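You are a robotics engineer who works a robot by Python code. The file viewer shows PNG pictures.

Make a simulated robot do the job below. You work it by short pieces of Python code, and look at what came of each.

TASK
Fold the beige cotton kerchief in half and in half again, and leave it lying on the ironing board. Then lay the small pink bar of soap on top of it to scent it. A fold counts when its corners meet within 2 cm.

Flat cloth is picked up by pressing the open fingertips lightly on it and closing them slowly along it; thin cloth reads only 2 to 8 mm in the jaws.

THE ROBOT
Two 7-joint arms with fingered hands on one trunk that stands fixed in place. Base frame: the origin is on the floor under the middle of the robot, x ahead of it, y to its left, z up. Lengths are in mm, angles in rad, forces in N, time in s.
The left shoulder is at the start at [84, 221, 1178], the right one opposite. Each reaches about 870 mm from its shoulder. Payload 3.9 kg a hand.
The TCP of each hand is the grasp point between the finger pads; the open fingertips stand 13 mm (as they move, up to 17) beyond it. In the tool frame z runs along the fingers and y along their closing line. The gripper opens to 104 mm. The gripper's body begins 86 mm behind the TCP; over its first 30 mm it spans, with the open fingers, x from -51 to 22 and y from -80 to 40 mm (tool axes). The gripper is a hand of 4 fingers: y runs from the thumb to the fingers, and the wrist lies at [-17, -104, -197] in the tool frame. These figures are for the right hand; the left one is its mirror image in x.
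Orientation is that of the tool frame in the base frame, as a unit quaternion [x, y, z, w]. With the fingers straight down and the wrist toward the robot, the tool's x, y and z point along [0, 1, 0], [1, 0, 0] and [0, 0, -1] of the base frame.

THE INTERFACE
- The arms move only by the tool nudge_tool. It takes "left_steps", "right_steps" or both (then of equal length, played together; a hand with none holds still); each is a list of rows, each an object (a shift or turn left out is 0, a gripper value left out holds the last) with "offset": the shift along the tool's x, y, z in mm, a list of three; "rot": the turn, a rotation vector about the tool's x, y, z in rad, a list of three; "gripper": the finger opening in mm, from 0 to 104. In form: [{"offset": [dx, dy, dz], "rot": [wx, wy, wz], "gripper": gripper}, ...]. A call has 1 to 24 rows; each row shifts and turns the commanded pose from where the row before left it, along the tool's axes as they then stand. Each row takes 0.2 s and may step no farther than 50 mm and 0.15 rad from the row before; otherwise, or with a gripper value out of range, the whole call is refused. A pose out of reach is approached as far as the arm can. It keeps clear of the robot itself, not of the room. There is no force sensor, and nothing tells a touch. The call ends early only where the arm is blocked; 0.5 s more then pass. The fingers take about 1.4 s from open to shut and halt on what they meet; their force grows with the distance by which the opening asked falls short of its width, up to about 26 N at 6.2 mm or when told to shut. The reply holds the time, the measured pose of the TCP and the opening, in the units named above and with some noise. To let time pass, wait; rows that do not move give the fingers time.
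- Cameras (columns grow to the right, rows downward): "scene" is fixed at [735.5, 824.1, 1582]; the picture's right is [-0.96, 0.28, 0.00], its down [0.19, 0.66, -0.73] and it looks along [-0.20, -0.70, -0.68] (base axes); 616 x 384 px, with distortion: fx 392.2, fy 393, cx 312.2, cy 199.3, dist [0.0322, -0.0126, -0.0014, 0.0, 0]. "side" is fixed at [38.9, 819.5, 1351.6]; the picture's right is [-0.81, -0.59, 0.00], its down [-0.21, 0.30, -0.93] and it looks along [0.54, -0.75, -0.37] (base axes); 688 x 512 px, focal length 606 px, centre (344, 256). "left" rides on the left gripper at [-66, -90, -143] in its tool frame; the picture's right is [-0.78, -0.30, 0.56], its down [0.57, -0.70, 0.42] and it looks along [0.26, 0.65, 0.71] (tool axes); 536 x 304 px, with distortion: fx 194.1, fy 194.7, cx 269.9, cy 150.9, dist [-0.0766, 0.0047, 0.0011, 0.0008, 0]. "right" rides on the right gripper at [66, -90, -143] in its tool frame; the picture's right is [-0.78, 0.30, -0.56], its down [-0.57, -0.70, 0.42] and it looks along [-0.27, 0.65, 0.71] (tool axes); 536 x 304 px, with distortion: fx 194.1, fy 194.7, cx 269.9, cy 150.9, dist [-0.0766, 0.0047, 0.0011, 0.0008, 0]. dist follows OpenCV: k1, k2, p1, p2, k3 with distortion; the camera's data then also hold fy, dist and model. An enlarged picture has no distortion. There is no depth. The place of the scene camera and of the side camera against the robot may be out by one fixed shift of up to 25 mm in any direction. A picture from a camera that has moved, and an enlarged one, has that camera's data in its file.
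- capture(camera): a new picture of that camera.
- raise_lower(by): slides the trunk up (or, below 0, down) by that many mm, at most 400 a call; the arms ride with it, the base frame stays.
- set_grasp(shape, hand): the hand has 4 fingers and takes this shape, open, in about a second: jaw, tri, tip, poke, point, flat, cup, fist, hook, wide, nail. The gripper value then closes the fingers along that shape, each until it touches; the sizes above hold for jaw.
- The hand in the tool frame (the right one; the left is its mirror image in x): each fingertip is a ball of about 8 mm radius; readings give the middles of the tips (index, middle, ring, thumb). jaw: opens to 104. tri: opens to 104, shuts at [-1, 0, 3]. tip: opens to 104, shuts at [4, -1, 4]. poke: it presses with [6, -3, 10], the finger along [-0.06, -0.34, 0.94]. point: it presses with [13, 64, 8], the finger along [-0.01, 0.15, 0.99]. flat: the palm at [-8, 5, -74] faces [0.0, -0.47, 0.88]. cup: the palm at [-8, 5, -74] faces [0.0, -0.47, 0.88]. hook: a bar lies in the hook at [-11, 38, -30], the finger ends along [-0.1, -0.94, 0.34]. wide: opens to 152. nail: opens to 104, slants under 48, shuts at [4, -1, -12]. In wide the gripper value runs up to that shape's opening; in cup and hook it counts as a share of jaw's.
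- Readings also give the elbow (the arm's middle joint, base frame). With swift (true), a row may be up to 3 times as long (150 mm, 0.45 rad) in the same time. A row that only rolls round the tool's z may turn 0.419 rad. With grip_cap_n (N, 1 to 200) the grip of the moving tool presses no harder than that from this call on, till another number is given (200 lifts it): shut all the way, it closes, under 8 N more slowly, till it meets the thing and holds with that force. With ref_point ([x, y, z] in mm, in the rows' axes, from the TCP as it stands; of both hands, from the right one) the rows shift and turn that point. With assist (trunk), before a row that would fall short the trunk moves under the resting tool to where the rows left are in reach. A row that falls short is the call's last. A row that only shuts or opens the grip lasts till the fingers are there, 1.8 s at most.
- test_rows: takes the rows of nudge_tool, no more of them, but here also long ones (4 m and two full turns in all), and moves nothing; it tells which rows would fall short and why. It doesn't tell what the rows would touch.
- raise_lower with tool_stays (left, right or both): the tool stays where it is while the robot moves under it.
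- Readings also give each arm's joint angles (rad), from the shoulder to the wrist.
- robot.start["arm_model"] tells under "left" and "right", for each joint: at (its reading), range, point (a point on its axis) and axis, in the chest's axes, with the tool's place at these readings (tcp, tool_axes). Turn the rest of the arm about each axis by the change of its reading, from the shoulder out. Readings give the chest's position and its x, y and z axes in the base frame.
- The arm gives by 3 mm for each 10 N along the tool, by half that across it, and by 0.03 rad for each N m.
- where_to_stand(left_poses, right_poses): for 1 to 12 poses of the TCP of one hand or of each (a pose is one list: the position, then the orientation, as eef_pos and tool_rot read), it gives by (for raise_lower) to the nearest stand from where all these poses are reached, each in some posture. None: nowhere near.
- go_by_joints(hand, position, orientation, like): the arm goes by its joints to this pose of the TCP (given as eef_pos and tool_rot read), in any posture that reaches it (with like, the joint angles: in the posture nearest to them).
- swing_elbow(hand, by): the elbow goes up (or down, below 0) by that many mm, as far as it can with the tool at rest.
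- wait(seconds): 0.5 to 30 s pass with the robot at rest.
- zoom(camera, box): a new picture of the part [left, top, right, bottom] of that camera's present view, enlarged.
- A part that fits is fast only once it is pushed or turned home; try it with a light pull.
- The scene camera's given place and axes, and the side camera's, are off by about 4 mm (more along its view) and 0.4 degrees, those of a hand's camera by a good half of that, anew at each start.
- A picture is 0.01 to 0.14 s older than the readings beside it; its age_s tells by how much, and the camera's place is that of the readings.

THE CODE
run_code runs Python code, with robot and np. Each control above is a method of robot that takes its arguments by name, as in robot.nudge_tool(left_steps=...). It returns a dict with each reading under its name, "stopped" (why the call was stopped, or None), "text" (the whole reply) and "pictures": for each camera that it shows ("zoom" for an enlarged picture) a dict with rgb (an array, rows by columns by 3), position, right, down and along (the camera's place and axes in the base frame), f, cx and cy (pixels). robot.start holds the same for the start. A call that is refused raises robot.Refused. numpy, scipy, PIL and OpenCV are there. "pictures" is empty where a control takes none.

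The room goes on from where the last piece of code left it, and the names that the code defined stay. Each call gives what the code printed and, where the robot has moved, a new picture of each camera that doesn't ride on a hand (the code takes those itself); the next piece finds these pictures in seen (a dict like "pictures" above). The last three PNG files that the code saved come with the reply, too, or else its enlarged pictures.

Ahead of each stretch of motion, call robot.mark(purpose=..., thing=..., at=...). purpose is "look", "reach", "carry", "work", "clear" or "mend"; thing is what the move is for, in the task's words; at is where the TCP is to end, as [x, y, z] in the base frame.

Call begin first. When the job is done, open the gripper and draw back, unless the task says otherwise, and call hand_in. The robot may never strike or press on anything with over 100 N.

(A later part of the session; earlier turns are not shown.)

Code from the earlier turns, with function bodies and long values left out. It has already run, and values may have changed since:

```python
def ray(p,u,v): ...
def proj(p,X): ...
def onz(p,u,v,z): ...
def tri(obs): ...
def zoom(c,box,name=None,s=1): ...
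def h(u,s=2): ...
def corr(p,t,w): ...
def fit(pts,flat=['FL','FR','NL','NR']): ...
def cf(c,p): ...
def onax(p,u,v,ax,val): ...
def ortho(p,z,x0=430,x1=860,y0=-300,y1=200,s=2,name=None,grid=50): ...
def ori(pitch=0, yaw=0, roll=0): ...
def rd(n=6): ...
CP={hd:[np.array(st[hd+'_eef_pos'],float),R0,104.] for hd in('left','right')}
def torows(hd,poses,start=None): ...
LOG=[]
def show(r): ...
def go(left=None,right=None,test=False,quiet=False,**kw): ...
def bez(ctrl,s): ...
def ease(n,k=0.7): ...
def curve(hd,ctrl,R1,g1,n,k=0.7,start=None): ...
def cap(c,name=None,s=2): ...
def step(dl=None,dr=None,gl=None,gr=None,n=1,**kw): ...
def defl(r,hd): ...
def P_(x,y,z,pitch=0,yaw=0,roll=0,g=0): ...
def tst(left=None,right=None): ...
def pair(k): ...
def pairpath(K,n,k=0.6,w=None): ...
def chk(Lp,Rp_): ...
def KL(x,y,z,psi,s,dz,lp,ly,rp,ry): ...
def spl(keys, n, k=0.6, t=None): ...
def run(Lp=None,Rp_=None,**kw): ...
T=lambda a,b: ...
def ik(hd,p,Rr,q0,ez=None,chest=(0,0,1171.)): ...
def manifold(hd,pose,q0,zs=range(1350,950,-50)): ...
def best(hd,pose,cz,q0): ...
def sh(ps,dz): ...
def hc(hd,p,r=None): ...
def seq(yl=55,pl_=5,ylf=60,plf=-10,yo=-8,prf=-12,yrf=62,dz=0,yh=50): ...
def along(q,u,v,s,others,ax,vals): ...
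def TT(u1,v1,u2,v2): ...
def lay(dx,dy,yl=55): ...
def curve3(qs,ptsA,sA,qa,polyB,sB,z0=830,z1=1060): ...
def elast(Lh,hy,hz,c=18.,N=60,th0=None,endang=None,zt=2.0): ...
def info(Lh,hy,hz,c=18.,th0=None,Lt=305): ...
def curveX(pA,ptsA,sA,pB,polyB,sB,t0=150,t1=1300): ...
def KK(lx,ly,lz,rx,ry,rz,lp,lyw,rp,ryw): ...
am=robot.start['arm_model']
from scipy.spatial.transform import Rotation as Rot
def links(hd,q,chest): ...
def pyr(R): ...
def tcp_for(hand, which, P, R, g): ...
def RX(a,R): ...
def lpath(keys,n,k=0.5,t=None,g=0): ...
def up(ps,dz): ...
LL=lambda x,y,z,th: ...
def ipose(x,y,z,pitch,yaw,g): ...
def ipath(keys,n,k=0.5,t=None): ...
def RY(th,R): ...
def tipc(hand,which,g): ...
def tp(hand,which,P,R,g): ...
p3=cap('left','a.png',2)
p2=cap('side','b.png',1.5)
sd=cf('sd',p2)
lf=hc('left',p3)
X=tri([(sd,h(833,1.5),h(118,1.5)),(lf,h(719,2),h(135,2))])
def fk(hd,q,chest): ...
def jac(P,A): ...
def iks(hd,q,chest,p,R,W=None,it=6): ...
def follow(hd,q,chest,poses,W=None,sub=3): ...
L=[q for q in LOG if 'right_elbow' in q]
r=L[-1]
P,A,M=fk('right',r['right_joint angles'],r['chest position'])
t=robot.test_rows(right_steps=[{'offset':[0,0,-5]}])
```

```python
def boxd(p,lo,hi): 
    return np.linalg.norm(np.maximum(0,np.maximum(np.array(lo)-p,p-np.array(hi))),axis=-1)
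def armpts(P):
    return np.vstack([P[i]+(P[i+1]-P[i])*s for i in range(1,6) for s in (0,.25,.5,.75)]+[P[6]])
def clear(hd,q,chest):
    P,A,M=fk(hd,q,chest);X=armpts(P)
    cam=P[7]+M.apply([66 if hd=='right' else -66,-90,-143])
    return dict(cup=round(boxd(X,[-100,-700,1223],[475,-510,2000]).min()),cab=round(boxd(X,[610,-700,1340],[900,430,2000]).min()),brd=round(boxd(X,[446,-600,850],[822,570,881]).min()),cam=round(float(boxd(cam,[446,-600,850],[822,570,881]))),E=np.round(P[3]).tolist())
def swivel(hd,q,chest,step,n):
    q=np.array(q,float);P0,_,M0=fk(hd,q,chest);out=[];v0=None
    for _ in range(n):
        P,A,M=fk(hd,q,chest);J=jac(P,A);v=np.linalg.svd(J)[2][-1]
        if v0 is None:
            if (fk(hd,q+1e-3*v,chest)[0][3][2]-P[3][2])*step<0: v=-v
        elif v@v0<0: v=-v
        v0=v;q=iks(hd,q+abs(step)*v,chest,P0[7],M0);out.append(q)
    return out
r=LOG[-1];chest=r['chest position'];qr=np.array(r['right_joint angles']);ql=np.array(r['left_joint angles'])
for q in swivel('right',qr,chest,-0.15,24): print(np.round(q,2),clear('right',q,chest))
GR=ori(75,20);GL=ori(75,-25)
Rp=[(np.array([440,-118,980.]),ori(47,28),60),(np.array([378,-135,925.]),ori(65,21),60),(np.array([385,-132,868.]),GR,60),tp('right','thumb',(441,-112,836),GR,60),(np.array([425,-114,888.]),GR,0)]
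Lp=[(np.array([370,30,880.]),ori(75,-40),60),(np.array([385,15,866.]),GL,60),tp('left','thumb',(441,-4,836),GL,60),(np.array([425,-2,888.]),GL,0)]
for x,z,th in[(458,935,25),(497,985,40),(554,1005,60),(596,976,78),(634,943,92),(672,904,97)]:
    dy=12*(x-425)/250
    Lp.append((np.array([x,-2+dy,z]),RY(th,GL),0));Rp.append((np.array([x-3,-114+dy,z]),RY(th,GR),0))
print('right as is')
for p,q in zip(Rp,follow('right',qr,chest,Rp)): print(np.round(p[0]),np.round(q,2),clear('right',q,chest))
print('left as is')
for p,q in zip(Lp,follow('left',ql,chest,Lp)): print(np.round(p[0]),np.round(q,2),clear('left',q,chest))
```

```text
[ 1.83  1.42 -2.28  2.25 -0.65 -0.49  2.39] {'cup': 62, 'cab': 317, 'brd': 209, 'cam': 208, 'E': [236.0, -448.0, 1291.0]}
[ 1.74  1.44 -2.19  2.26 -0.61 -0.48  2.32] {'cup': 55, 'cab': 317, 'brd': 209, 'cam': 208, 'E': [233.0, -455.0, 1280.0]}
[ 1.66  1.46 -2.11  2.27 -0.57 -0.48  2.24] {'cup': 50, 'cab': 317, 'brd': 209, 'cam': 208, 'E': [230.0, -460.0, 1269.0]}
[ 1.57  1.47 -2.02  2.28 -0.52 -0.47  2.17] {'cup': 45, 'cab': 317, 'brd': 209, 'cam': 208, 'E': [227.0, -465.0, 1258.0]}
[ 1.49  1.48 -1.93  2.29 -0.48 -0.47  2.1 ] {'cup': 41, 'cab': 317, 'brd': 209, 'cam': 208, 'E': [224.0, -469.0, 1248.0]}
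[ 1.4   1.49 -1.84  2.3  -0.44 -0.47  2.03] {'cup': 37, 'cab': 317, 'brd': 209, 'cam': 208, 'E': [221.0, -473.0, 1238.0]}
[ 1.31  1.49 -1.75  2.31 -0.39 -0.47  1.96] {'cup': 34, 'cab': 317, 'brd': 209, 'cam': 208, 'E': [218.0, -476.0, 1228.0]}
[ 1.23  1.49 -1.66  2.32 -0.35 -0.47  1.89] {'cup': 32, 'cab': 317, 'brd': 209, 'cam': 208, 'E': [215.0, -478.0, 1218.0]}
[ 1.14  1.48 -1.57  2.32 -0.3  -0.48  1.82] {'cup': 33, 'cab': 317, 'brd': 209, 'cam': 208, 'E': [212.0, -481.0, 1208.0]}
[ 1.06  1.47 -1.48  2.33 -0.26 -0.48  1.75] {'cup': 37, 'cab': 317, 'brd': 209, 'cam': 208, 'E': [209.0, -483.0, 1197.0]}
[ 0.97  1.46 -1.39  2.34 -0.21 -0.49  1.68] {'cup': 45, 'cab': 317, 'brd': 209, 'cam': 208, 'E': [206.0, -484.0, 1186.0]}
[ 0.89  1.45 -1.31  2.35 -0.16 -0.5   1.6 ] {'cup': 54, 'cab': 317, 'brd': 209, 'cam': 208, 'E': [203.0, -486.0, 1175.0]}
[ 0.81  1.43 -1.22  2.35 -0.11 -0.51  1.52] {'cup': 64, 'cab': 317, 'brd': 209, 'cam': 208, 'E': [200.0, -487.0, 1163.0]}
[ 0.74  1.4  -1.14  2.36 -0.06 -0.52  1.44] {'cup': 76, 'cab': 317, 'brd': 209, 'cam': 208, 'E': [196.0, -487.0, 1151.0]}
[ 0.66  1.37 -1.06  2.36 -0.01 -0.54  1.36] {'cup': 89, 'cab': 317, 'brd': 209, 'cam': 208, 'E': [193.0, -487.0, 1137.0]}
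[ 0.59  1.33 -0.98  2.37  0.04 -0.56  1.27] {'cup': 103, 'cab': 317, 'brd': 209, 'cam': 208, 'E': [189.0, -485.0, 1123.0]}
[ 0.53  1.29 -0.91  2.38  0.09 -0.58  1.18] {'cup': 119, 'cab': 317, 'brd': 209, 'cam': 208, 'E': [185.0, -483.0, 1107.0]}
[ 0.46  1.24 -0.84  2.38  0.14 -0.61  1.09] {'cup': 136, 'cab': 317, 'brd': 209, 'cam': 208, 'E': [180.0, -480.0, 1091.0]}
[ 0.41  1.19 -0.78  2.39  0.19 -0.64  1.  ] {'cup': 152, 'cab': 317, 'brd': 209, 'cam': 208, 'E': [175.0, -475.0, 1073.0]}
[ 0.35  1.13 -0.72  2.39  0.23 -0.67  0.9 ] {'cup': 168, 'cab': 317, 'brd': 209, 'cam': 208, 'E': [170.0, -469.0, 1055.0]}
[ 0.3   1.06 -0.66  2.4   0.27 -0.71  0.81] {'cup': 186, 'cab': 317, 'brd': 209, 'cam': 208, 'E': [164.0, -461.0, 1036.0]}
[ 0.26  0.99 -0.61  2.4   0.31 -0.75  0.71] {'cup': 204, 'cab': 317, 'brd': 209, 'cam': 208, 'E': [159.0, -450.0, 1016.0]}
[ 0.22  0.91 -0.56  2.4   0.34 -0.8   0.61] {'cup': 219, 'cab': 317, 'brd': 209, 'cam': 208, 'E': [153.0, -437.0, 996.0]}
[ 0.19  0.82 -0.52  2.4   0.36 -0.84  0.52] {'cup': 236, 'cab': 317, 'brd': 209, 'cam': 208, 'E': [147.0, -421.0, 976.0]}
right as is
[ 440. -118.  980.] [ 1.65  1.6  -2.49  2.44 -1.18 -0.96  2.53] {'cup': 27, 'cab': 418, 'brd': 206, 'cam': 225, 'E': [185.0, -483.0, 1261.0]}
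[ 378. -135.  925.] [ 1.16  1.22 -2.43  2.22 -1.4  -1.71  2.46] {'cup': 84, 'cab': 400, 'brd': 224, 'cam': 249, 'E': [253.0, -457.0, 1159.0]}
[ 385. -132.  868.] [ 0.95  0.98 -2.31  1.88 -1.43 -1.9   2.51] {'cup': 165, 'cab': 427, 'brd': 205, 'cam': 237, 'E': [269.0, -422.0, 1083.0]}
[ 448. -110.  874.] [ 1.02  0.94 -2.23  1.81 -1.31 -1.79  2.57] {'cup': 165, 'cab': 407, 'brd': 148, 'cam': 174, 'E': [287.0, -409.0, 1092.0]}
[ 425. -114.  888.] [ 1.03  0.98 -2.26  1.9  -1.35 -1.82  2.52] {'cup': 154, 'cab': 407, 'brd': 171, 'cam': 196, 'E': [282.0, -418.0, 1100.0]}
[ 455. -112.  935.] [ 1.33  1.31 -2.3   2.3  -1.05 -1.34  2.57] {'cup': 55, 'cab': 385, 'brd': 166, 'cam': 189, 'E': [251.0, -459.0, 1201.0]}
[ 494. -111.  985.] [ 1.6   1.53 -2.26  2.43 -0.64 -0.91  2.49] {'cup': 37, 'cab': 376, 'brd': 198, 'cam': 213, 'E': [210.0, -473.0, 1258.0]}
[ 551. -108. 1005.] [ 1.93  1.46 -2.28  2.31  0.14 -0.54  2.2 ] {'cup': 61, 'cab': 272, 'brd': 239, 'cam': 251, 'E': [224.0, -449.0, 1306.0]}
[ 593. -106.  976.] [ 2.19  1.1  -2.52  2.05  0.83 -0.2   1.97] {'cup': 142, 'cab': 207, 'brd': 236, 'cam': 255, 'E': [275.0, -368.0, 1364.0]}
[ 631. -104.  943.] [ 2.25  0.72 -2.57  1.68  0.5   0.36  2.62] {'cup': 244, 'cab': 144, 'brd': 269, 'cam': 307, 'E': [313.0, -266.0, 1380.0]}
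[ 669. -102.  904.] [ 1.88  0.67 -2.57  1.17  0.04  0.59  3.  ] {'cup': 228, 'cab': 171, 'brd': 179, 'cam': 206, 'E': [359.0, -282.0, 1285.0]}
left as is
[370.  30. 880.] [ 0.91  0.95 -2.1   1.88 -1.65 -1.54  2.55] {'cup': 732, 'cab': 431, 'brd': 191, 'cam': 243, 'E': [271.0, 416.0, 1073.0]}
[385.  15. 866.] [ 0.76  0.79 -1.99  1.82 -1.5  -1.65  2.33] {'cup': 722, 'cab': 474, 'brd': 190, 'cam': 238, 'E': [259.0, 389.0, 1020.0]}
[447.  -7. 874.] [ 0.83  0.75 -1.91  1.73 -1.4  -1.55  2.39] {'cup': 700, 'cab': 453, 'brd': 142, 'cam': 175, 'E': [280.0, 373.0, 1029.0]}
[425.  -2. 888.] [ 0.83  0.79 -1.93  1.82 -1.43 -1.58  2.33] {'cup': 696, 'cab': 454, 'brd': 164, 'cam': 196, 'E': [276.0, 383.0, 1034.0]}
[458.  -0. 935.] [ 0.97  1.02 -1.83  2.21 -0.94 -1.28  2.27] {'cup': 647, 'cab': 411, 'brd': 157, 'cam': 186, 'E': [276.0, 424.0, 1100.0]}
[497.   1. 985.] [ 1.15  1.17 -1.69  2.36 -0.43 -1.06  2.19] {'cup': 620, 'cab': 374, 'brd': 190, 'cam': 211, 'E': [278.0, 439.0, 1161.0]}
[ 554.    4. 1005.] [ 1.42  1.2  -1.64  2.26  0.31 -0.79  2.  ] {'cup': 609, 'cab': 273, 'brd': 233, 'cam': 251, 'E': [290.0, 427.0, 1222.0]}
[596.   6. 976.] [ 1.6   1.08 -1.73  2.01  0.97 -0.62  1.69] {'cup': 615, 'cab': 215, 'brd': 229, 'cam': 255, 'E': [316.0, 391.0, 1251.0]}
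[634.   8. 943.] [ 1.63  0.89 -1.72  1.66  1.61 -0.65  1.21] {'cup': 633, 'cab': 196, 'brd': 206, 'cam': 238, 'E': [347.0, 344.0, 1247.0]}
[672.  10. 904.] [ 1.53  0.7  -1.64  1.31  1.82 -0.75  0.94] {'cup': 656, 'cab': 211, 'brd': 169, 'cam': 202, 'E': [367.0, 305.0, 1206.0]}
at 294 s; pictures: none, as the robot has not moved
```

```python
lo,hi=np.array(am['right']['range']).T
qs=follow('right',qr,chest,Rp[:3])[-1]
cands=swivel('right',qs,chest,-0.2,16)
for q0 in cands[3:]:
    Q=follow('right',q0,chest,Rp[3:]);cl=[clear('right',q,chest) for q in Q]
    print(np.round(q0,2),clear('right',q0,chest)['E'],'cup',min(c['cup'] for c in cl),'brd',min(c['brd'] for c in cl),'lim',round(min(np.min(np.minimum(q-lo,hi-q)) for q in Q),2),'end',np.round(Q[-1],2),cl[-1]['E'],'maxdq',round(np.abs(np.diff(Q,axis=0)).max(),2))
```

```text
[ 0.54  1.15 -1.79  1.89 -1.69 -1.59  2.51] [183.0, -466.0, 1058.0] cup 28 brd 148 lim 0.06 end [ 1.51  0.88 -1.65  1.39  1.82 -0.82  0.82] [347.0, -350.0, 1216.0] maxdq 0.92
[ 0.42  1.16 -1.66  1.89 -1.75 -1.52  2.52] [161.0, -471.0, 1052.0] cup 31 brd 148 lim 0.06 end [ 1.43  0.88 -1.53  1.39  1.73 -0.87  0.84] [345.0, -356.0, 1199.0] maxdq 0.93
[ 0.31  1.17 -1.52  1.9  -1.8  -1.45  2.53] [140.0, -474.0, 1045.0] cup 32 brd 148 lim 0.06 end [ 1.36  0.88 -1.42  1.39  1.65 -0.93  0.85] [343.0, -360.0, 1182.0] maxdq 0.94
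[ 0.19  1.16 -1.39  1.9  -1.86 -1.38  2.55] [119.0, -475.0, 1039.0] cup 41 brd 148 lim 0.06 end [ 1.29  0.87 -1.32  1.39  1.58 -0.98  0.85] [340.0, -362.0, 1166.0] maxdq 0.94
[ 0.08  1.15 -1.25  1.9  -1.92 -1.31  2.58] [98.0, -474.0, 1032.0] cup 54 brd 148 lim 0.06 end [ 1.23  0.85 -1.23  1.39  1.52 -1.03  0.85] [338.0, -363.0, 1151.0] maxdq 0.94
[-0.03  1.12 -1.12  1.9  -1.98 -1.24  2.61] [76.0, -471.0, 1025.0] cup 70 brd 148 lim 0.06 end [ 1.17  0.83 -1.14  1.39  1.46 -1.08  0.84] [336.0, -362.0, 1137.0] maxdq 0.92
[-0.13  1.09 -0.99  1.91 -2.06 -1.17  2.64] [54.0, -466.0, 1018.0] cup 88 brd 148 lim 0.06 end [ 1.13  0.8  -1.07  1.39  1.41 -1.12  0.83] [334.0, -361.0, 1124.0] maxdq 0.9
[-0.23  1.04 -0.87  1.91 -2.14 -1.11  2.69] [31.0, -459.0, 1011.0] cup 108 brd 148 lim 0.06 end [ 1.08  0.78 -0.99  1.38  1.35 -1.17  0.83] [332.0, -358.0, 1112.0] maxdq 0.92
[-0.32  0.98 -0.75  1.92 -2.23 -1.04  2.74] [9.0, -450.0, 1004.0] cup 132 brd 148 lim 0.06 end [ 1.04  0.74 -0.92  1.38  1.3  -1.21  0.81] [330.0, -354.0, 1099.0] maxdq 0.98
[-0.4   0.92 -0.65  1.93 -2.32 -0.97  2.8 ] [-12.0, -438.0, 997.0] cup 0 brd 148 lim 0.0 end [ 0.98 -0.26  0.89  1.23  2.84  1.68  2.89] [310.0, -130.0, 1022.0] maxdq 5.14
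[-0.47  0.85 -0.55  1.94 -2.43 -0.91  2.88] [-32.0, -424.0, 990.0] cup 240 brd 131 lim 0.0 end [ 0.84  0.04  0.39  1.12 -2.86  1.66  3.  ] [313.0, -211.0, 1002.0] maxdq 0.95
[-0.53  0.78 -0.47  1.95 -2.55 -0.86  2.96] [-51.0, -408.0, 984.0] cup 248 brd 131 lim 0.0 end [ 0.84  0.04  0.39  1.12 -2.86  1.66  3.  ] [313.0, -211.0, 1002.0] maxdq 0.88
[-0.56  0.73 -0.42  1.96 -2.62 -0.83  3.  ] [-62.0, -398.0, 980.0] cup 253 brd 131 lim 0.0 end [ 0.84  0.04  0.39  1.12 -2.86  1.66  3.  ] [313.0, -211.0, 1002.0] maxdq 0.85
at 294 s; pictures: none, as the robot has not moved
```

```python
FL=[(440,912,22),(458,935,42),(497,985,65),(525,1008,73),(554,1005,79),(596,976,88),(634,943,95),(672,904,97),(705,903,95)]
def chain(hd,G):
    if hd=='right': o=[(np.array([385,-132,868.]),G,60),tp('right','thumb',(441,-112,836),G,60),(np.array([425,-114,888.]),G,0)]
    else: o=[(np.array([385,15,866.]),G,60),tp('left','thumb',(441,-4,836),G,60),(np.array([425,-2,888.]),G,0)]
    for x,z,th in FL:
        dy=12*(x-425)/250
        o.append((np.array([x,(-114 if hd=='right' else -2)+dy,z]),RY(th,G),0))
    return o
for cz in (1175,1250,1320):
  for yr in (10,20):
    ch=[0,0,cz];C_=chain('right',ori(75,yr))
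    qs=follow('right',[0.5,1.1,-1.8,1.9,-1.7,-1.6,2.5],ch,C_[:1])[-1]
    print('chest',cz,'yaw',yr)
    for q0 in swivel('right',qs,ch,-0.2,10)[1::2]:
        Q=follow('right',q0,ch,C_[1:]);cl=[clear('right',q,ch) for q in Q]
        print('  ',np.round(q0,2),clear('right',q0,ch)['E'],'cup',min(c['cup'] for c in cl),'lim',round(min(np.min(np.minimum(q-lo,hi-q)) for q in Q),2),'end',np.round(Q[-1],2),cl[-1]['E'],'maxdq',round(np.abs(np.diff(Q,axis=0)).max(),2))
```

```text
chest 1175 yaw 10
   [ 0.23  1.07 -1.48  1.9  -1.73 -1.52  2.36] [129.0, -461.0, 1017.0] cup 67 lim 0.0 end [ 1.24  0.65 -1.14  1.17  1.3  -1.19  0.78] [359.0, -313.0, 1134.0] maxdq 1.06
   [ 0.    1.04 -1.21  1.9  -1.86 -1.37  2.4 ] [81.0, -458.0, 1004.0] cup 129 lim 0.01 end [ 1.14  0.58 -0.94  1.15  1.14 -1.29  0.74] [355.0, -304.0, 1105.0] maxdq 1.03
   [-0.2   0.96 -0.97  1.91 -2.   -1.22  2.46] [33.0, -446.0, 992.0] cup 205 lim 0.03 end [ 1.06  0.49 -0.75  1.12  0.97 -1.38  0.68] [350.0, -288.0, 1080.0] maxdq 0.95
   [-0.38  0.85 -0.74  1.92 -2.18 -1.07  2.56] [-14.0, -423.0, 980.0] cup 243 lim 0.06 end [ 1.    0.35 -0.53  1.09  0.76 -1.47  0.59] [345.0, -261.0, 1056.0] maxdq 1.01
   [-0.53  0.71 -0.56  1.94 -2.39 -0.93  2.69] [-56.0, -391.0, 971.0] cup 259 lim 0.0 end [ 0.98  0.14  0.21  0.89 -2.86  1.54  3.  ] [340.0, -222.0, 1042.0] maxdq 0.93
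chest 1175 yaw 20
   [ 0.3   1.17 -1.52  1.9  -1.8  -1.44  2.53] [140.0, -474.0, 1045.0] cup 21 lim 0.0 end [ 1.34  0.76 -1.36  1.19  1.64 -0.95  0.75] [356.0, -333.0, 1167.0] maxdq 1.13
   [ 0.08  1.15 -1.25  1.9  -1.92 -1.31  2.58] [97.0, -474.0, 1031.0] cup 37 lim 0.0 end [ 1.24  0.73 -1.18  1.19  1.5  -1.04  0.75] [352.0, -334.0, 1142.0] maxdq 1.15
   [-0.14  1.08 -0.99  1.91 -2.06 -1.17  2.64] [53.0, -467.0, 1017.0] cup 68 lim 0.01 end [ 1.16  0.69 -1.04  1.18  1.39 -1.12  0.73] [349.0, -330.0, 1120.0] maxdq 1.13
   [-0.32  0.98 -0.75  1.92 -2.23 -1.03  2.74] [8.0, -450.0, 1003.0] cup 114 lim 0.01 end [ 1.1   0.64 -0.9   1.17  1.28 -1.19  0.71] [346.0, -324.0, 1101.0] maxdq 1.12
   [-0.47  0.85 -0.55  1.94 -2.44 -0.91  2.88] [-33.0, -424.0, 989.0] cup 240 lim 0.0 end [ 0.95  0.1   0.39  0.9  -2.86  1.53  3.  ] [334.0, -218.0, 1031.0] maxdq 1.01
chest 1250 yaw 10
   [ 0.19  0.9  -1.48  1.6  -1.78 -1.56  2.49] [125.0, -430.0, 1053.0] cup 46 lim 0.1 end [ 1.17  0.57 -1.21  1.04  1.28 -1.06  0.75] [357.0, -296.0, 1180.0] maxdq 0.98
   [-0.01  0.87 -1.22  1.61 -1.95 -1.41  2.54] [78.0, -427.0, 1043.0] cup 93 lim 0.12 end [ 1.08  0.5  -1.    1.02  1.11 -1.15  0.7 ] [349.0, -288.0, 1154.0] maxdq 1.0
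   [-0.19  0.8  -0.97  1.62 -2.13 -1.27  2.61] [33.0, -413.0, 1033.0] cup 169 lim 0.14 end [ 1.    0.41 -0.78  0.99  0.92 -1.24  0.63] [342.0, -272.0, 1130.0] maxdq 0.95
   [-0.35  0.69 -0.74  1.64 -2.34 -1.14  2.72] [-10.0, -390.0, 1025.0] cup 221 lim 0.16 end [ 0.94  0.29 -0.55  0.95  0.71 -1.32  0.54] [335.0, -247.0, 1110.0] maxdq 1.19
   [-0.48  0.56 -0.55  1.66 -2.57 -1.03  2.85] [-48.0, -358.0, 1019.0] cup 241 lim 0.0 end [ 0.93  0.13  0.19  0.76 -2.86  1.36  3.  ] [333.0, -223.0, 1105.0] maxdq 0.88
chest 1250 yaw 20
   [ 0.26  0.98 -1.52  1.6  -1.86 -1.5   2.64] [139.0, -445.0, 1074.0] cup 22 lim 0.13 end [ 1.28  0.66 -1.45  1.06  1.66 -0.83  0.68] [360.0, -313.0, 1213.0] maxdq 1.03
   [ 0.06  0.96 -1.25  1.61 -2.02 -1.36  2.69] [95.0, -444.0, 1063.0] cup 23 lim 0.13 end [ 1.18  0.64 -1.26  1.06  1.5  -0.91  0.68] [353.0, -315.0, 1188.0] maxdq 1.09
   [-0.13  0.9  -0.99  1.62 -2.2  -1.23  2.77] [52.0, -434.0, 1051.0] cup 43 lim 0.13 end [ 1.1   0.6  -1.09  1.05  1.36 -1.    0.66] [347.0, -312.0, 1166.0] maxdq 1.1
   [-0.29  0.81 -0.76  1.64 -2.4  -1.11  2.88] [10.0, -416.0, 1040.0] cup 77 lim 0.12 end [ 1.04  0.56 -0.96  1.04  1.26 -1.05  0.64] [343.0, -307.0, 1150.0] maxdq 1.23
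   [-0.41  0.69 -0.57  1.67 -2.61 -1.01  3.  ] [-26.0, -391.0, 1031.0] cup 209 lim 0.0 end [ 0.9   0.1   0.38  0.75 -2.86  1.34  3.  ] [327.0, -222.0, 1096.0] maxdq 0.87
chest 1320 yaw 10
   [ 0.16  0.72 -1.46  1.27 -1.82 -1.61  2.64] [121.0, -390.0, 1088.0] cup 44 lim 0.25 end [ 1.13  0.43 -1.26  0.82  1.29 -0.93  0.66] [355.0, -262.0, 1223.0] maxdq 0.94
   [-0.    0.69 -1.2   1.28 -2.03 -1.47  2.69] [80.0, -386.0, 1080.0] cup 76 lim 0.26 end [ 1.05  0.37 -1.04  0.79  1.1  -1.01  0.61] [347.0, -255.0, 1203.0] maxdq 1.01
   [-0.16  0.63 -0.95  1.3  -2.25 -1.35  2.76] [40.0, -373.0, 1073.0] cup 146 lim 0.24 end [ 0.99  0.3  -0.81  0.76  0.91 -1.08  0.54] [340.0, -241.0, 1187.0] maxdq 1.02
   [-0.29  0.53 -0.72  1.32 -2.48 -1.24  2.86] [4.0, -351.0, 1067.0] cup 199 lim 0.0 end [ 0.98  0.14  0.17  0.46 -2.86  1.12  3.  ] [341.0, -222.0, 1188.0] maxdq 1.0
   [-0.4   0.41 -0.51  1.36 -2.73 -1.15  2.99] [-28.0, -321.0, 1063.0] cup 229 lim 0.0 end [ 0.98  0.14  0.17  0.46 -2.86  1.12  3.  ] [341.0, -222.0, 1188.0] maxdq 0.87
chest 1320 yaw 20
   [ 0.23  0.79 -1.51  1.27 -1.9  -1.56  2.77] [136.0, -405.0, 1103.0] cup 31 lim 0.21 end [ 1.22  0.5  -1.51  0.81  1.76 -0.74  0.53] [362.0, -275.0, 1249.0] maxdq 0.97
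   [ 0.06  0.77 -1.24  1.28 -2.11 -1.43  2.82] [97.0, -404.0, 1094.0] cup 30 lim 0.16 end [ 1.14  0.49 -1.31  0.82  1.57 -0.81  0.54] [355.0, -278.0, 1230.0] maxdq 1.11
   [-0.1   0.72 -0.98  1.3  -2.32 -1.31  2.9 ] [57.0, -394.0, 1086.0] cup 41 lim 0.09 end [ 1.07  0.46 -1.13  0.81  1.4  -0.88  0.53] [348.0, -276.0, 1213.0] maxdq 1.2
   [-0.23  0.63 -0.75  1.33 -2.54 -1.21  3.  ] [22.0, -377.0, 1078.0] cup 158 lim 0.0 end [ 0.96  0.13  0.39  0.43 -2.86  1.1   3.  ] [337.0, -228.0, 1181.0] maxdq 0.91
   [-0.28  0.59 -0.66  1.34 -2.64 -1.18  3.  ] [7.0, -367.0, 1075.0] cup 161 lim 0.0 end [ 0.96  0.13  0.39  0.43 -2.86  1.1   3.  ] [337.0, -228.0, 1181.0] maxdq 0.89
at 294 s; pictures: none, as the robot has not moved
```

```python
GR=ori(75,10)
def handpts(hd,P,M,g=50):
    sx=1 if hd=='right' else -1
    T=np.array([[8,g/2+8,4],[0,-g/2-9,3],[-30,40,-25],[-51,-69,-100],[22,-80,-100],[22,40,-100],[-51,40,-100],[66,-90,-143],[0,-60,-40]],float)*[sx,1,1]
    return P[7]+M.apply(T)
def jl(q0,q1,ch,n=10):
    for s in np.linspace(0,1,n+1):
        q=q0+(q1-q0)*s;P,A,M=fk('right',q,ch);H=handpts('right',P,M)
        print(round(s,1),np.round(P[7]),np.round(pyr(M)),clear('right',q,ch),'hand-board',round(boxd(H,[400,-600,850],[822,570,900]).min()),'iron',round(boxd(H,[575,-520,880],[705,-250,1020]).min()))
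for tgt in([385,-128,868.],[370,-128,920.]):
    ch=chest
    q1=follow('right',[-0.2,0.96,-0.97,1.91,-2.0,-1.22,2.46],ch,[(np.array(tgt),GR)])[-1];print(tgt,np.round(q1,2))
    jl(qr,q1,ch)
```

```text
[385, -128, 868.0] [-0.2   0.95 -0.97  1.91 -2.   -1.22  2.45]
0.0 [521. -68. 994.] [31. 35.  0.] {'cup': 69, 'cab': 317, 'brd': 209, 'cam': 208, 'E': [239.0, -441.0, 1303.0]} hand-board 74 iron 140
0.1 [513. -51. 969.] [34. 38. -1.] {'cup': 67, 'cab': 329, 'brd': 178, 'cam': 181, 'E': [256.0, -443.0, 1271.0]} hand-board 47 iron 150
0.2 [501. -34. 948.] [39. 41. -1.] {'cup': 65, 'cab': 345, 'brd': 151, 'cam': 164, 'E': [265.0, -445.0, 1233.0]} hand-board 25 iron 165
0.3 [488. -20. 933.] [44. 41. -1.] {'cup': 69, 'cab': 370, 'brd': 131, 'cam': 155, 'E': [266.0, -448.0, 1192.0]} hand-board 7 iron 182
0.4 [475. -11. 923.] [49. 41.  0.] {'cup': 93, 'cab': 400, 'brd': 120, 'cam': 155, 'E': [258.0, -452.0, 1150.0]} hand-board 0 iron 197
0.5 [463.  -9. 916.] [55. 39.  1.] {'cup': 127, 'cab': 436, 'brd': 119, 'cam': 161, 'E': [240.0, -455.0, 1109.0]} hand-board 0 iron 205
0.6 [453. -16. 910.] [60. 36.  2.] {'cup': 161, 'cab': 479, 'brd': 127, 'cam': 171, 'E': [213.0, -457.0, 1071.0]} hand-board 0 iron 209
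0.7 [442. -33. 903.] [65. 31.  3.] {'cup': 184, 'cab': 527, 'brd': 142, 'cam': 182, 'E': [178.0, -457.0, 1038.0]} hand-board 0 iron 215
0.8 [429. -58. 895.] [69. 24.  3.] {'cup': 201, 'cab': 561, 'brd': 163, 'cam': 196, 'E': [134.0, -455.0, 1013.0]} hand-board 0 iron 213
0.9 [411. -90. 883.] [73. 17.  2.] {'cup': 211, 'cab': 565, 'brd': 190, 'cam': 212, 'E': [86.0, -451.0, 996.0]} hand-board 1 iron 208
1.0 [ 385. -128.  868.] [75. 10. -0.] {'cup': 218, 'cab': 569, 'brd': 222, 'cam': 234, 'E': [34.0, -443.0, 990.0]} hand-board 4 iron 218
[370, -128, 920.0] [-0.26  1.06 -0.94  2.11 -1.95 -1.19  2.36]
0.0 [521. -68. 994.] [31. 35.  0.] {'cup': 69, 'cab': 317, 'brd': 209, 'cam': 208, 'E': [239.0, -441.0, 1303.0]} hand-board 74 iron 140
0.1 [506. -49. 969.] [34. 39. -0.] {'cup': 65, 'cab': 332, 'brd': 180, 'cam': 186, 'E': [253.0, -445.0, 1270.0]} hand-board 47 iron 155
0.2 [488. -31. 950.] [38. 41. -0.] {'cup': 61, 'cab': 351, 'brd': 158, 'cam': 175, 'E': [260.0, -449.0, 1232.0]} hand-board 27 iron 176
0.3 [470. -17. 938.] [43. 42.  0.] {'cup': 64, 'cab': 378, 'brd': 145, 'cam': 174, 'E': [259.0, -454.0, 1193.0]} hand-board 13 iron 196
0.4 [454.  -9. 932.] [48. 42.  1.] {'cup': 87, 'cab': 408, 'brd': 141, 'cam': 179, 'E': [248.0, -459.0, 1152.0]} hand-board 5 iron 208
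0.5 [441.  -8. 931.] [54. 40.  2.] {'cup': 118, 'cab': 444, 'brd': 146, 'cam': 188, 'E': [228.0, -464.0, 1114.0]} hand-board 1 iron 217
0.6 [429. -16. 931.] [59. 36.  3.] {'cup': 150, 'cab': 486, 'brd': 156, 'cam': 198, 'E': [200.0, -467.0, 1080.0]} hand-board 0 iron 224
0.7 [419. -33. 931.] [64. 31.  4.] {'cup': 170, 'cab': 523, 'brd': 171, 'cam': 209, 'E': [163.0, -469.0, 1051.0]} hand-board 0 iron 231
0.8 [407. -59. 929.] [68. 25.  4.] {'cup': 186, 'cab': 548, 'brd': 189, 'cam': 219, 'E': [121.0, -469.0, 1030.0]} hand-board 3 iron 226
0.9 [391. -91. 926.] [72. 18.  3.] {'cup': 194, 'cab': 566, 'brd': 210, 'cam': 231, 'E': [73.0, -467.0, 1017.0]} hand-board 16 iron 223
1.0 [ 370. -128.  920.] [75. 10. -0.] {'cup': 198, 'cab': 570, 'brd': 237, 'cam': 246, 'E': [23.0, -461.0, 1015.0]} hand-board 36 iron 232
at 294 s; pictures: none, as the robot has not moved
```

```python
for tgt,o in(([525,-70,1000.],(35,10)),([535,-60,1000.],(38,5))):
    path=[(np.array(tgt),ori(*o))]
    p0,R0_=CP['right'][:2]
    sub=[(p0+(path[0][0]-p0)*s,Rot.from_rotvec((path[0][1]*R0_.inv()).as_rotvec()*s)*R0_) for s in(.25,.5,.75,1)]
    Q=follow('right',qr,chest,sub)
    print(tgt,o)
    for q in Q: print(' ',np.round(q,2),clear('right',q,chest))
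    SW=swivel('right',Q[-1],chest,-0.2,22)
    print(' min cup in swing',min(clear('right',q,chest)['cup'] for q in SW))
    for q in SW[12::2]:
        C_=[(np.array([440,-112,985.]),ori(52,10)),(np.array([378,-128,925.]),ori(68,10))]+chain('right',GR)
        Q2=follow('right',q,chest,C_);cl=[clear('right',x,chest) for x in Q2]
        print('  ',np.round(q,2),clear('right',q,chest)['E'],'-> scoop',np.round(Q2[2],2),'cup',min(c['cup'] for c in cl),'lim',round(min(np.min(np.minimum(x-lo,hi-x)) for x in Q2),2),np.round(Q2[0],2))
```

```text
[525, -70, 1000.0] (35, 10)
  [ 1.95  1.35 -2.42  2.31 -0.53 -0.68  2.39] {'cup': 78, 'cab': 323, 'brd': 210, 'cam': 208, 'E': [247.0, -432.0, 1310.0]}
  [ 1.96  1.28 -2.43  2.36 -0.4  -0.86  2.36] {'cup': 90, 'cab': 320, 'brd': 211, 'cam': 207, 'E': [260.0, -420.0, 1315.0]}
  [ 1.96  1.21 -2.42  2.4  -0.28 -1.03  2.35] {'cup': 104, 'cab': 315, 'brd': 212, 'cam': 206, 'E': [274.0, -406.0, 1316.0]}
  [ 1.95  1.14 -2.39  2.42 -0.16 -1.2   2.36] {'cup': 120, 'cab': 309, 'brd': 212, 'cam': 204, 'E': [290.0, -390.0, 1316.0]}
 min cup in swing 67
   [ 0.37  0.85 -0.86  2.38 -0.29 -1.2   1.19] [189.0, -416.0, 992.0] -> scoop [-0.2   0.96 -0.96  1.91 -2.   -1.22  2.46] cup 188 lim 0.03 [-0.14  1.06 -0.81  2.46 -1.08 -0.91  1.65]
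   [ 0.22  0.62 -0.74  2.36 -0.33 -1.18  0.94] [156.0, -370.0, 939.0] -> scoop [-0.41  0.83 -0.71  1.92 -2.21 -1.04  2.58] cup 214 lim 0.06 [-0.38  0.74 -0.63  2.44 -1.11 -0.65  1.4 ]
   [ 0.09  0.37 -0.65  2.34 -0.38 -1.14  0.68] [121.0, -308.0, 902.0] -> scoop [-0.95 -0.4  -0.25  1.9  -0.81  0.97  0.41] cup 276 lim 0.0 [-0.55  0.39 -0.58  2.44 -1.02 -0.42  1.02]
   [-0.02  0.1  -0.59  2.33 -0.42 -1.09  0.41] [88.0, -236.0, 885.0] -> scoop [-0.93 -0.25 -0.33  1.93 -0.62  0.87  0.28] cup 288 lim 0.05 [-0.65  0.17 -0.61  2.46 -0.79 -0.33  0.6 ]
   [-0.12 -0.16 -0.56  2.32 -0.44 -1.04  0.14] [61.0, -160.0, 891.0] -> scoop [-0.89 -0.06 -0.42  1.98 -0.35  0.77  0.08] cup 292 lim 0.01 [-0.71  0.04 -0.65  2.5  -0.55 -0.32  0.22]
[535, -60, 1000.0] (38, 5)
  [ 1.95  1.32 -2.42  2.31 -0.51 -0.73  2.39] {'cup': 82, 'cab': 321, 'brd': 208, 'cam': 205, 'E': [253.0, -428.0, 1311.0]}
  [ 1.94  1.23 -2.41  2.36 -0.36 -0.95  2.36] {'cup': 100, 'cab': 314, 'brd': 207, 'cam': 202, 'E': [272.0, -410.0, 1313.0]}
  [ 1.93  1.13 -2.37  2.38 -0.22 -1.17  2.36] {'cup': 121, 'cab': 305, 'brd': 206, 'cam': 197, 'E': [293.0, -389.0, 1311.0]}
  [ 1.9   1.03 -2.32  2.39 -0.07 -1.37  2.38] {'cup': 144, 'cab': 295, 'brd': 204, 'cam': 192, 'E': [313.0, -366.0, 1306.0]}
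 min cup in swing 92
   [ 0.35  0.68 -0.88  2.29 -0.45 -1.26  1.16] [190.0, -380.0, 960.0] -> scoop [-0.23  0.95 -0.94  1.91 -2.02 -1.2   2.47] cup 191 lim 0.04 [-0.16  1.03 -0.79  2.46 -1.08 -0.89  1.63]
   [ 0.19  0.45 -0.76  2.27 -0.52 -1.19  0.93] [150.0, -328.0, 916.0] -> scoop [-0.42  0.81 -0.69  1.92 -2.23 -1.03  2.59] cup 216 lim 0.06 [-0.4   0.71 -0.62  2.44 -1.11 -0.63  1.37]
   [ 0.06  0.21 -0.67  2.25 -0.58 -1.1   0.68] [110.0, -263.0, 890.0] -> scoop [-0.95 -0.4  -0.25  1.9  -0.81  0.97  0.41] cup 276 lim 0.0 [-0.56  0.38 -0.58  2.44 -1.01 -0.41  1.  ]
   [-0.07 -0.05 -0.62  2.24 -0.62 -1.    0.43] [74.0, -191.0, 886.0] -> scoop [-0.93 -0.24 -0.33  1.93 -0.62  0.86  0.28] cup 288 lim 0.05 [-0.65  0.17 -0.61  2.46 -0.79 -0.33  0.59]
   [-0.2  -0.31 -0.6   2.23 -0.64 -0.9   0.17] [45.0, -119.0, 904.0] -> scoop [-0.89 -0.07 -0.42  1.98 -0.36  0.78  0.09] cup 292 lim 0.01 [-0.71  0.04 -0.64  2.5  -0.56 -0.32  0.24]
at 294 s; pictures: none, as the robot has not moved
```

```python
p0=CP['right'][0];a0=pyr(CP['right'][1])
Rp=spl([(*p0,*a0,50),(535,-60,1000,38,5,0,50)],8,0.6)
Lp=spl([(408,12,893,75,-50,0,0),(408,12,890,75,-50,0,14),(396,20,881,75,-44,0,34),(378,20,868,75,-30,0,56)],8,0.4,t=[0,1,2,3.2])
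robot.mark(purpose='mend',thing='beige cotton kerchief',at=[535,-60,1000])
r=run(Lp,Rp)
print(clear('right',r['right_joint angles'],r['chest position']))
for q in swivel('right',r['right_joint angles'],r['chest position'],-0.2,15)[::2]: print(np.round(q,2),clear('right',q,r['chest position']))
pl=zoom('left',[230,110,410,290],'a.png',2)
ps=zoom('scene',[230,125,360,205],'b.png',2)
pr=cap('right','c.png',2)
```

```text
left p [377.2  20.8 868.7] err [-0.8  0.8  0.7] rot err mrad [-0.05  6.19 -0.7 ] gap 49.6 elbow [261.4, 403.3, 1037.1]
   tips [[-10.6, 34.4, 4.3], [10.3, 35.1, 4.3], [31.4, 33.6, -0.1], [0.1, -35.6, 3.4]] tipz [900.78 901.39 901.04 833.47] j [0.8, 0.86, -2.02, 1.85, -1.56, -1.61, 2.4]
right p [533.8 -59.5 999.9] err [-1.2  0.5 -0.1] rot err mrad [ 2.39 -3.    1.79] gap 49.4 elbow [310.4, -395.1, 1258.8]
   tips [[10.2, 31.9, 3.8], [-10.7, -3.9, -46.0], [-29.9, -6.8, -53.9], [0.2, -34.5, 2.5]] tipz [1016.65 1033.62 1038.    976.61] j [1.68, 1.1, -2.11, 2.39, -0.13, -1.39, 2.22]
t 295.7 stopped None chest [-0.1, 1.1, 1174.9]
{'cup': 115, 'cab': 310, 'brd': 205, 'cam': 193, 'E': [310.0, -395.0, 1261.0]}
[ 1.55  1.13 -1.99  2.38 -0.15 -1.39  2.13] {'cup': 103, 'cab': 322, 'brd': 205, 'cam': 193, 'E': [306.0, -407.0, 1236.0]}
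[ 1.29  1.14 -1.74  2.38 -0.2  -1.39  1.96] {'cup': 94, 'cab': 346, 'brd': 205, 'cam': 193, 'E': [294.0, -424.0, 1185.0]}
[ 1.03  1.11 -1.49  2.36 -0.25 -1.38  1.8 ] {'cup': 118, 'cab': 346, 'brd': 205, 'cam': 193, 'E': [278.0, -432.0, 1134.0]}
[ 0.78  1.02 -1.26  2.34 -0.31 -1.36  1.61] {'cup': 165, 'cab': 346, 'brd': 205, 'cam': 193, 'E': [257.0, -430.0, 1078.0]}
[ 0.56  0.89 -1.06  2.32 -0.37 -1.33  1.41] {'cup': 216, 'cab': 346, 'brd': 205, 'cam': 193, 'E': [229.0, -415.0, 1020.0]}
[ 0.37  0.7  -0.89  2.3  -0.45 -1.27  1.19] {'cup': 254, 'cab': 346, 'brd': 205, 'cam': 193, 'E': [193.0, -382.0, 964.0]}
[ 0.2   0.47 -0.77  2.28 -0.52 -1.2   0.95] {'cup': 278, 'cab': 346, 'brd': 205, 'cam': 193, 'E': [154.0, -332.0, 919.0]}
[ 0.07  0.23 -0.68  2.26 -0.58 -1.1   0.71] {'cup': 291, 'cab': 346, 'brd': 205, 'cam': 193, 'E': [113.0, -268.0, 891.0]}
at 296 s; pictures: scene, side, a.png, b.png, c.png
```

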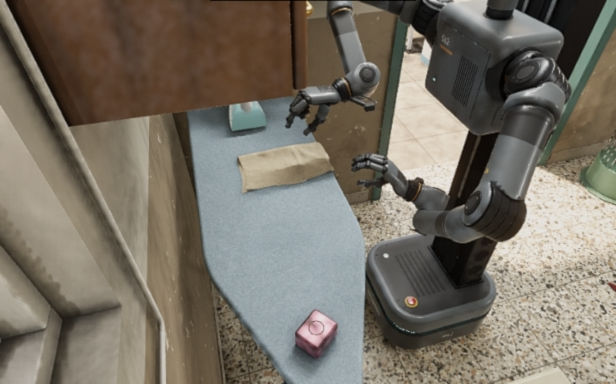

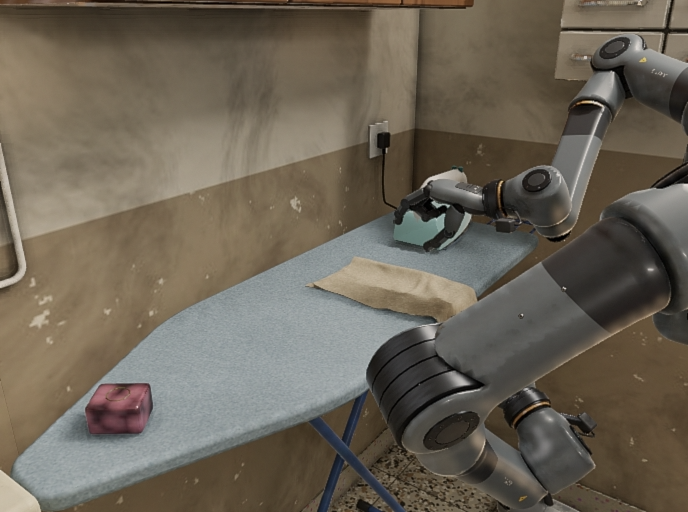

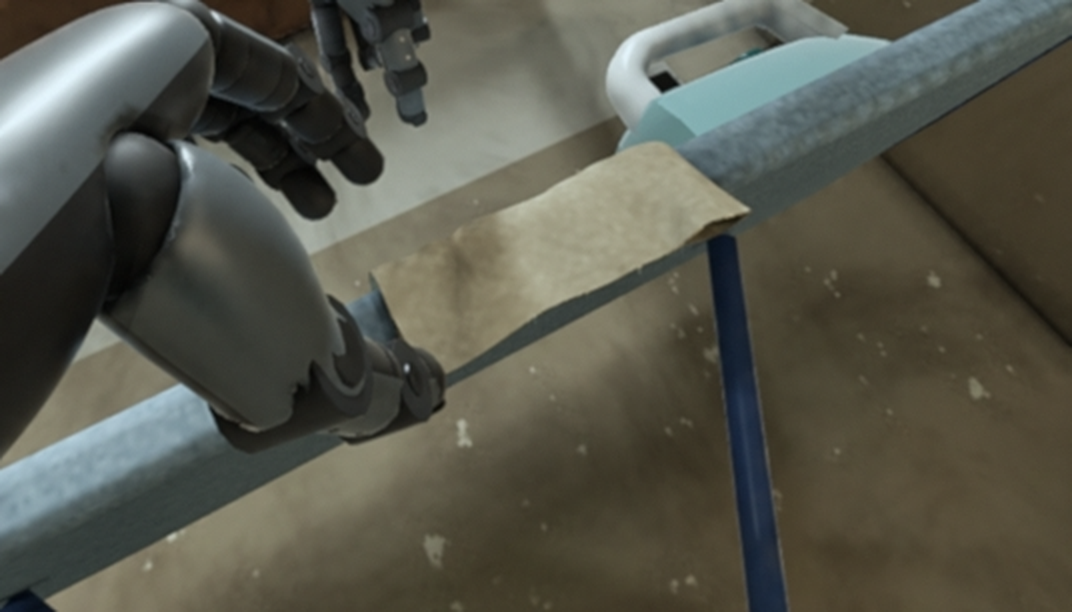

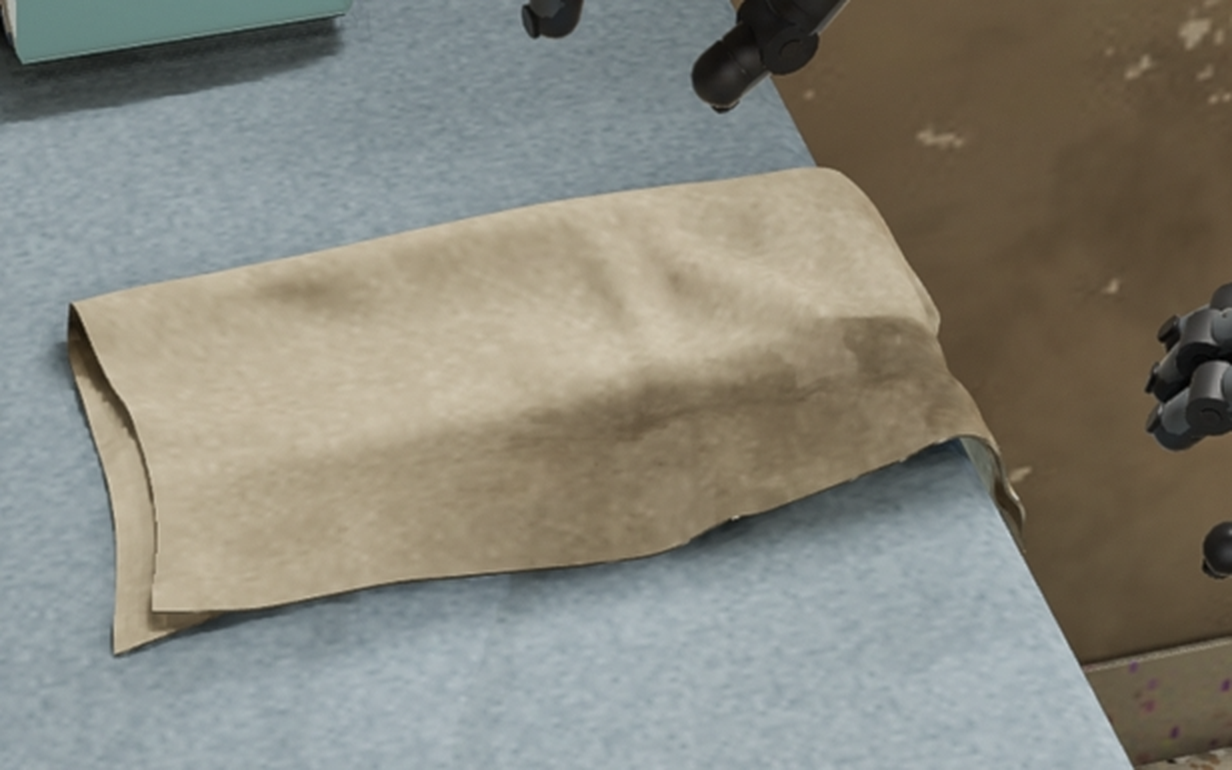

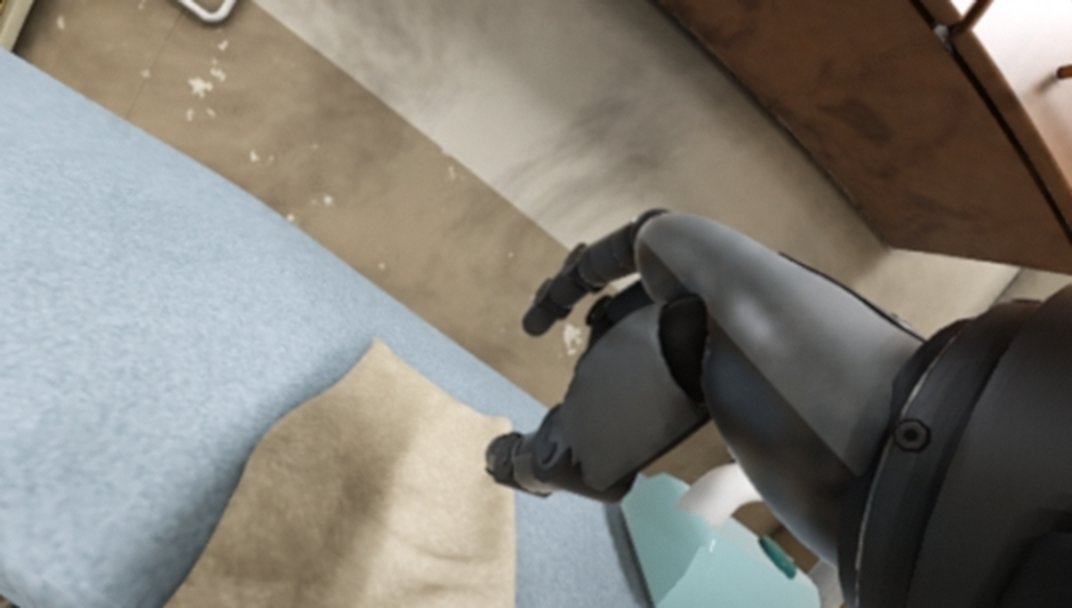

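```python
plA=hc('left',pl)
robot.mark(purpose='mend',thing='beige cotton kerchief',at=[535,-60,1000])
r=robot.swing_elbow(hand='right',by=-295);LOG.append(r);show(r);print(r['text'][-300:])
pa=cf('sd',zoom('side',[290,235,490,345],'a.png',1.5))
ps=cf('sc',zoom('scene',[228,135,298,200],'b.png',1.5))
```

```text
left p [376.9  20.9 868.9] err [-1.1  0.9  0.9] rot err mrad [ 0.05  5.27 -5.91] gap 54.4 elbow [261.4, 403.3, 1037.1]
   tips [[-10.6, 34.4, 4.3], [10.4, 36.6, 3.9], [33.3, 36.0, 0.0], [0.4, -36.1, 2.9]] tipz [900.98 903.16 903.54 833.31] j [0.8, 0.86, -2.02, 1.85, -1.56, -1.61, 2.4]
right p [ 534.   -59.6 1000. ] err [-1.   0.4  0. ] rot err mrad [-0.08  1.82  3.95] gap 49.6 elbow [199.6, -388.2, 971.8]
   tips [[10.2, 31.9, 3.8], [-10.7, -3.9, -46.0], [-29.9, -6.8, -53.9], [0.2, -34.5, 2.5]] tipz [1016.6  1033.9  1038.36  976.84] j [0.39, 0.73, -0.91, 2.3, -0.43, -1.28, 1.22]
t 298.5 stopped None chest [0.6, -0.0, 1174.3]
6.8, -53.9], [0.2, -34.5, 2.5]]
right_joint angles: [0.391, 0.728, -0.911, 2.302, -0.431, -1.278, 1.215]
right_elbow: [199.6, -388.2, 971.8]
trunk travel left (down, up): [-628.0, 312.0]
chest position: [0.6, -0.0, 1174.3]
chest axes: [[1.0, 0.0, 0.0002], [0.0, 1.0, -0.0003], [-0.0002, 0.0003, 1.0]]
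at 298 s; pictures: scene, side, a.png, b.png
```

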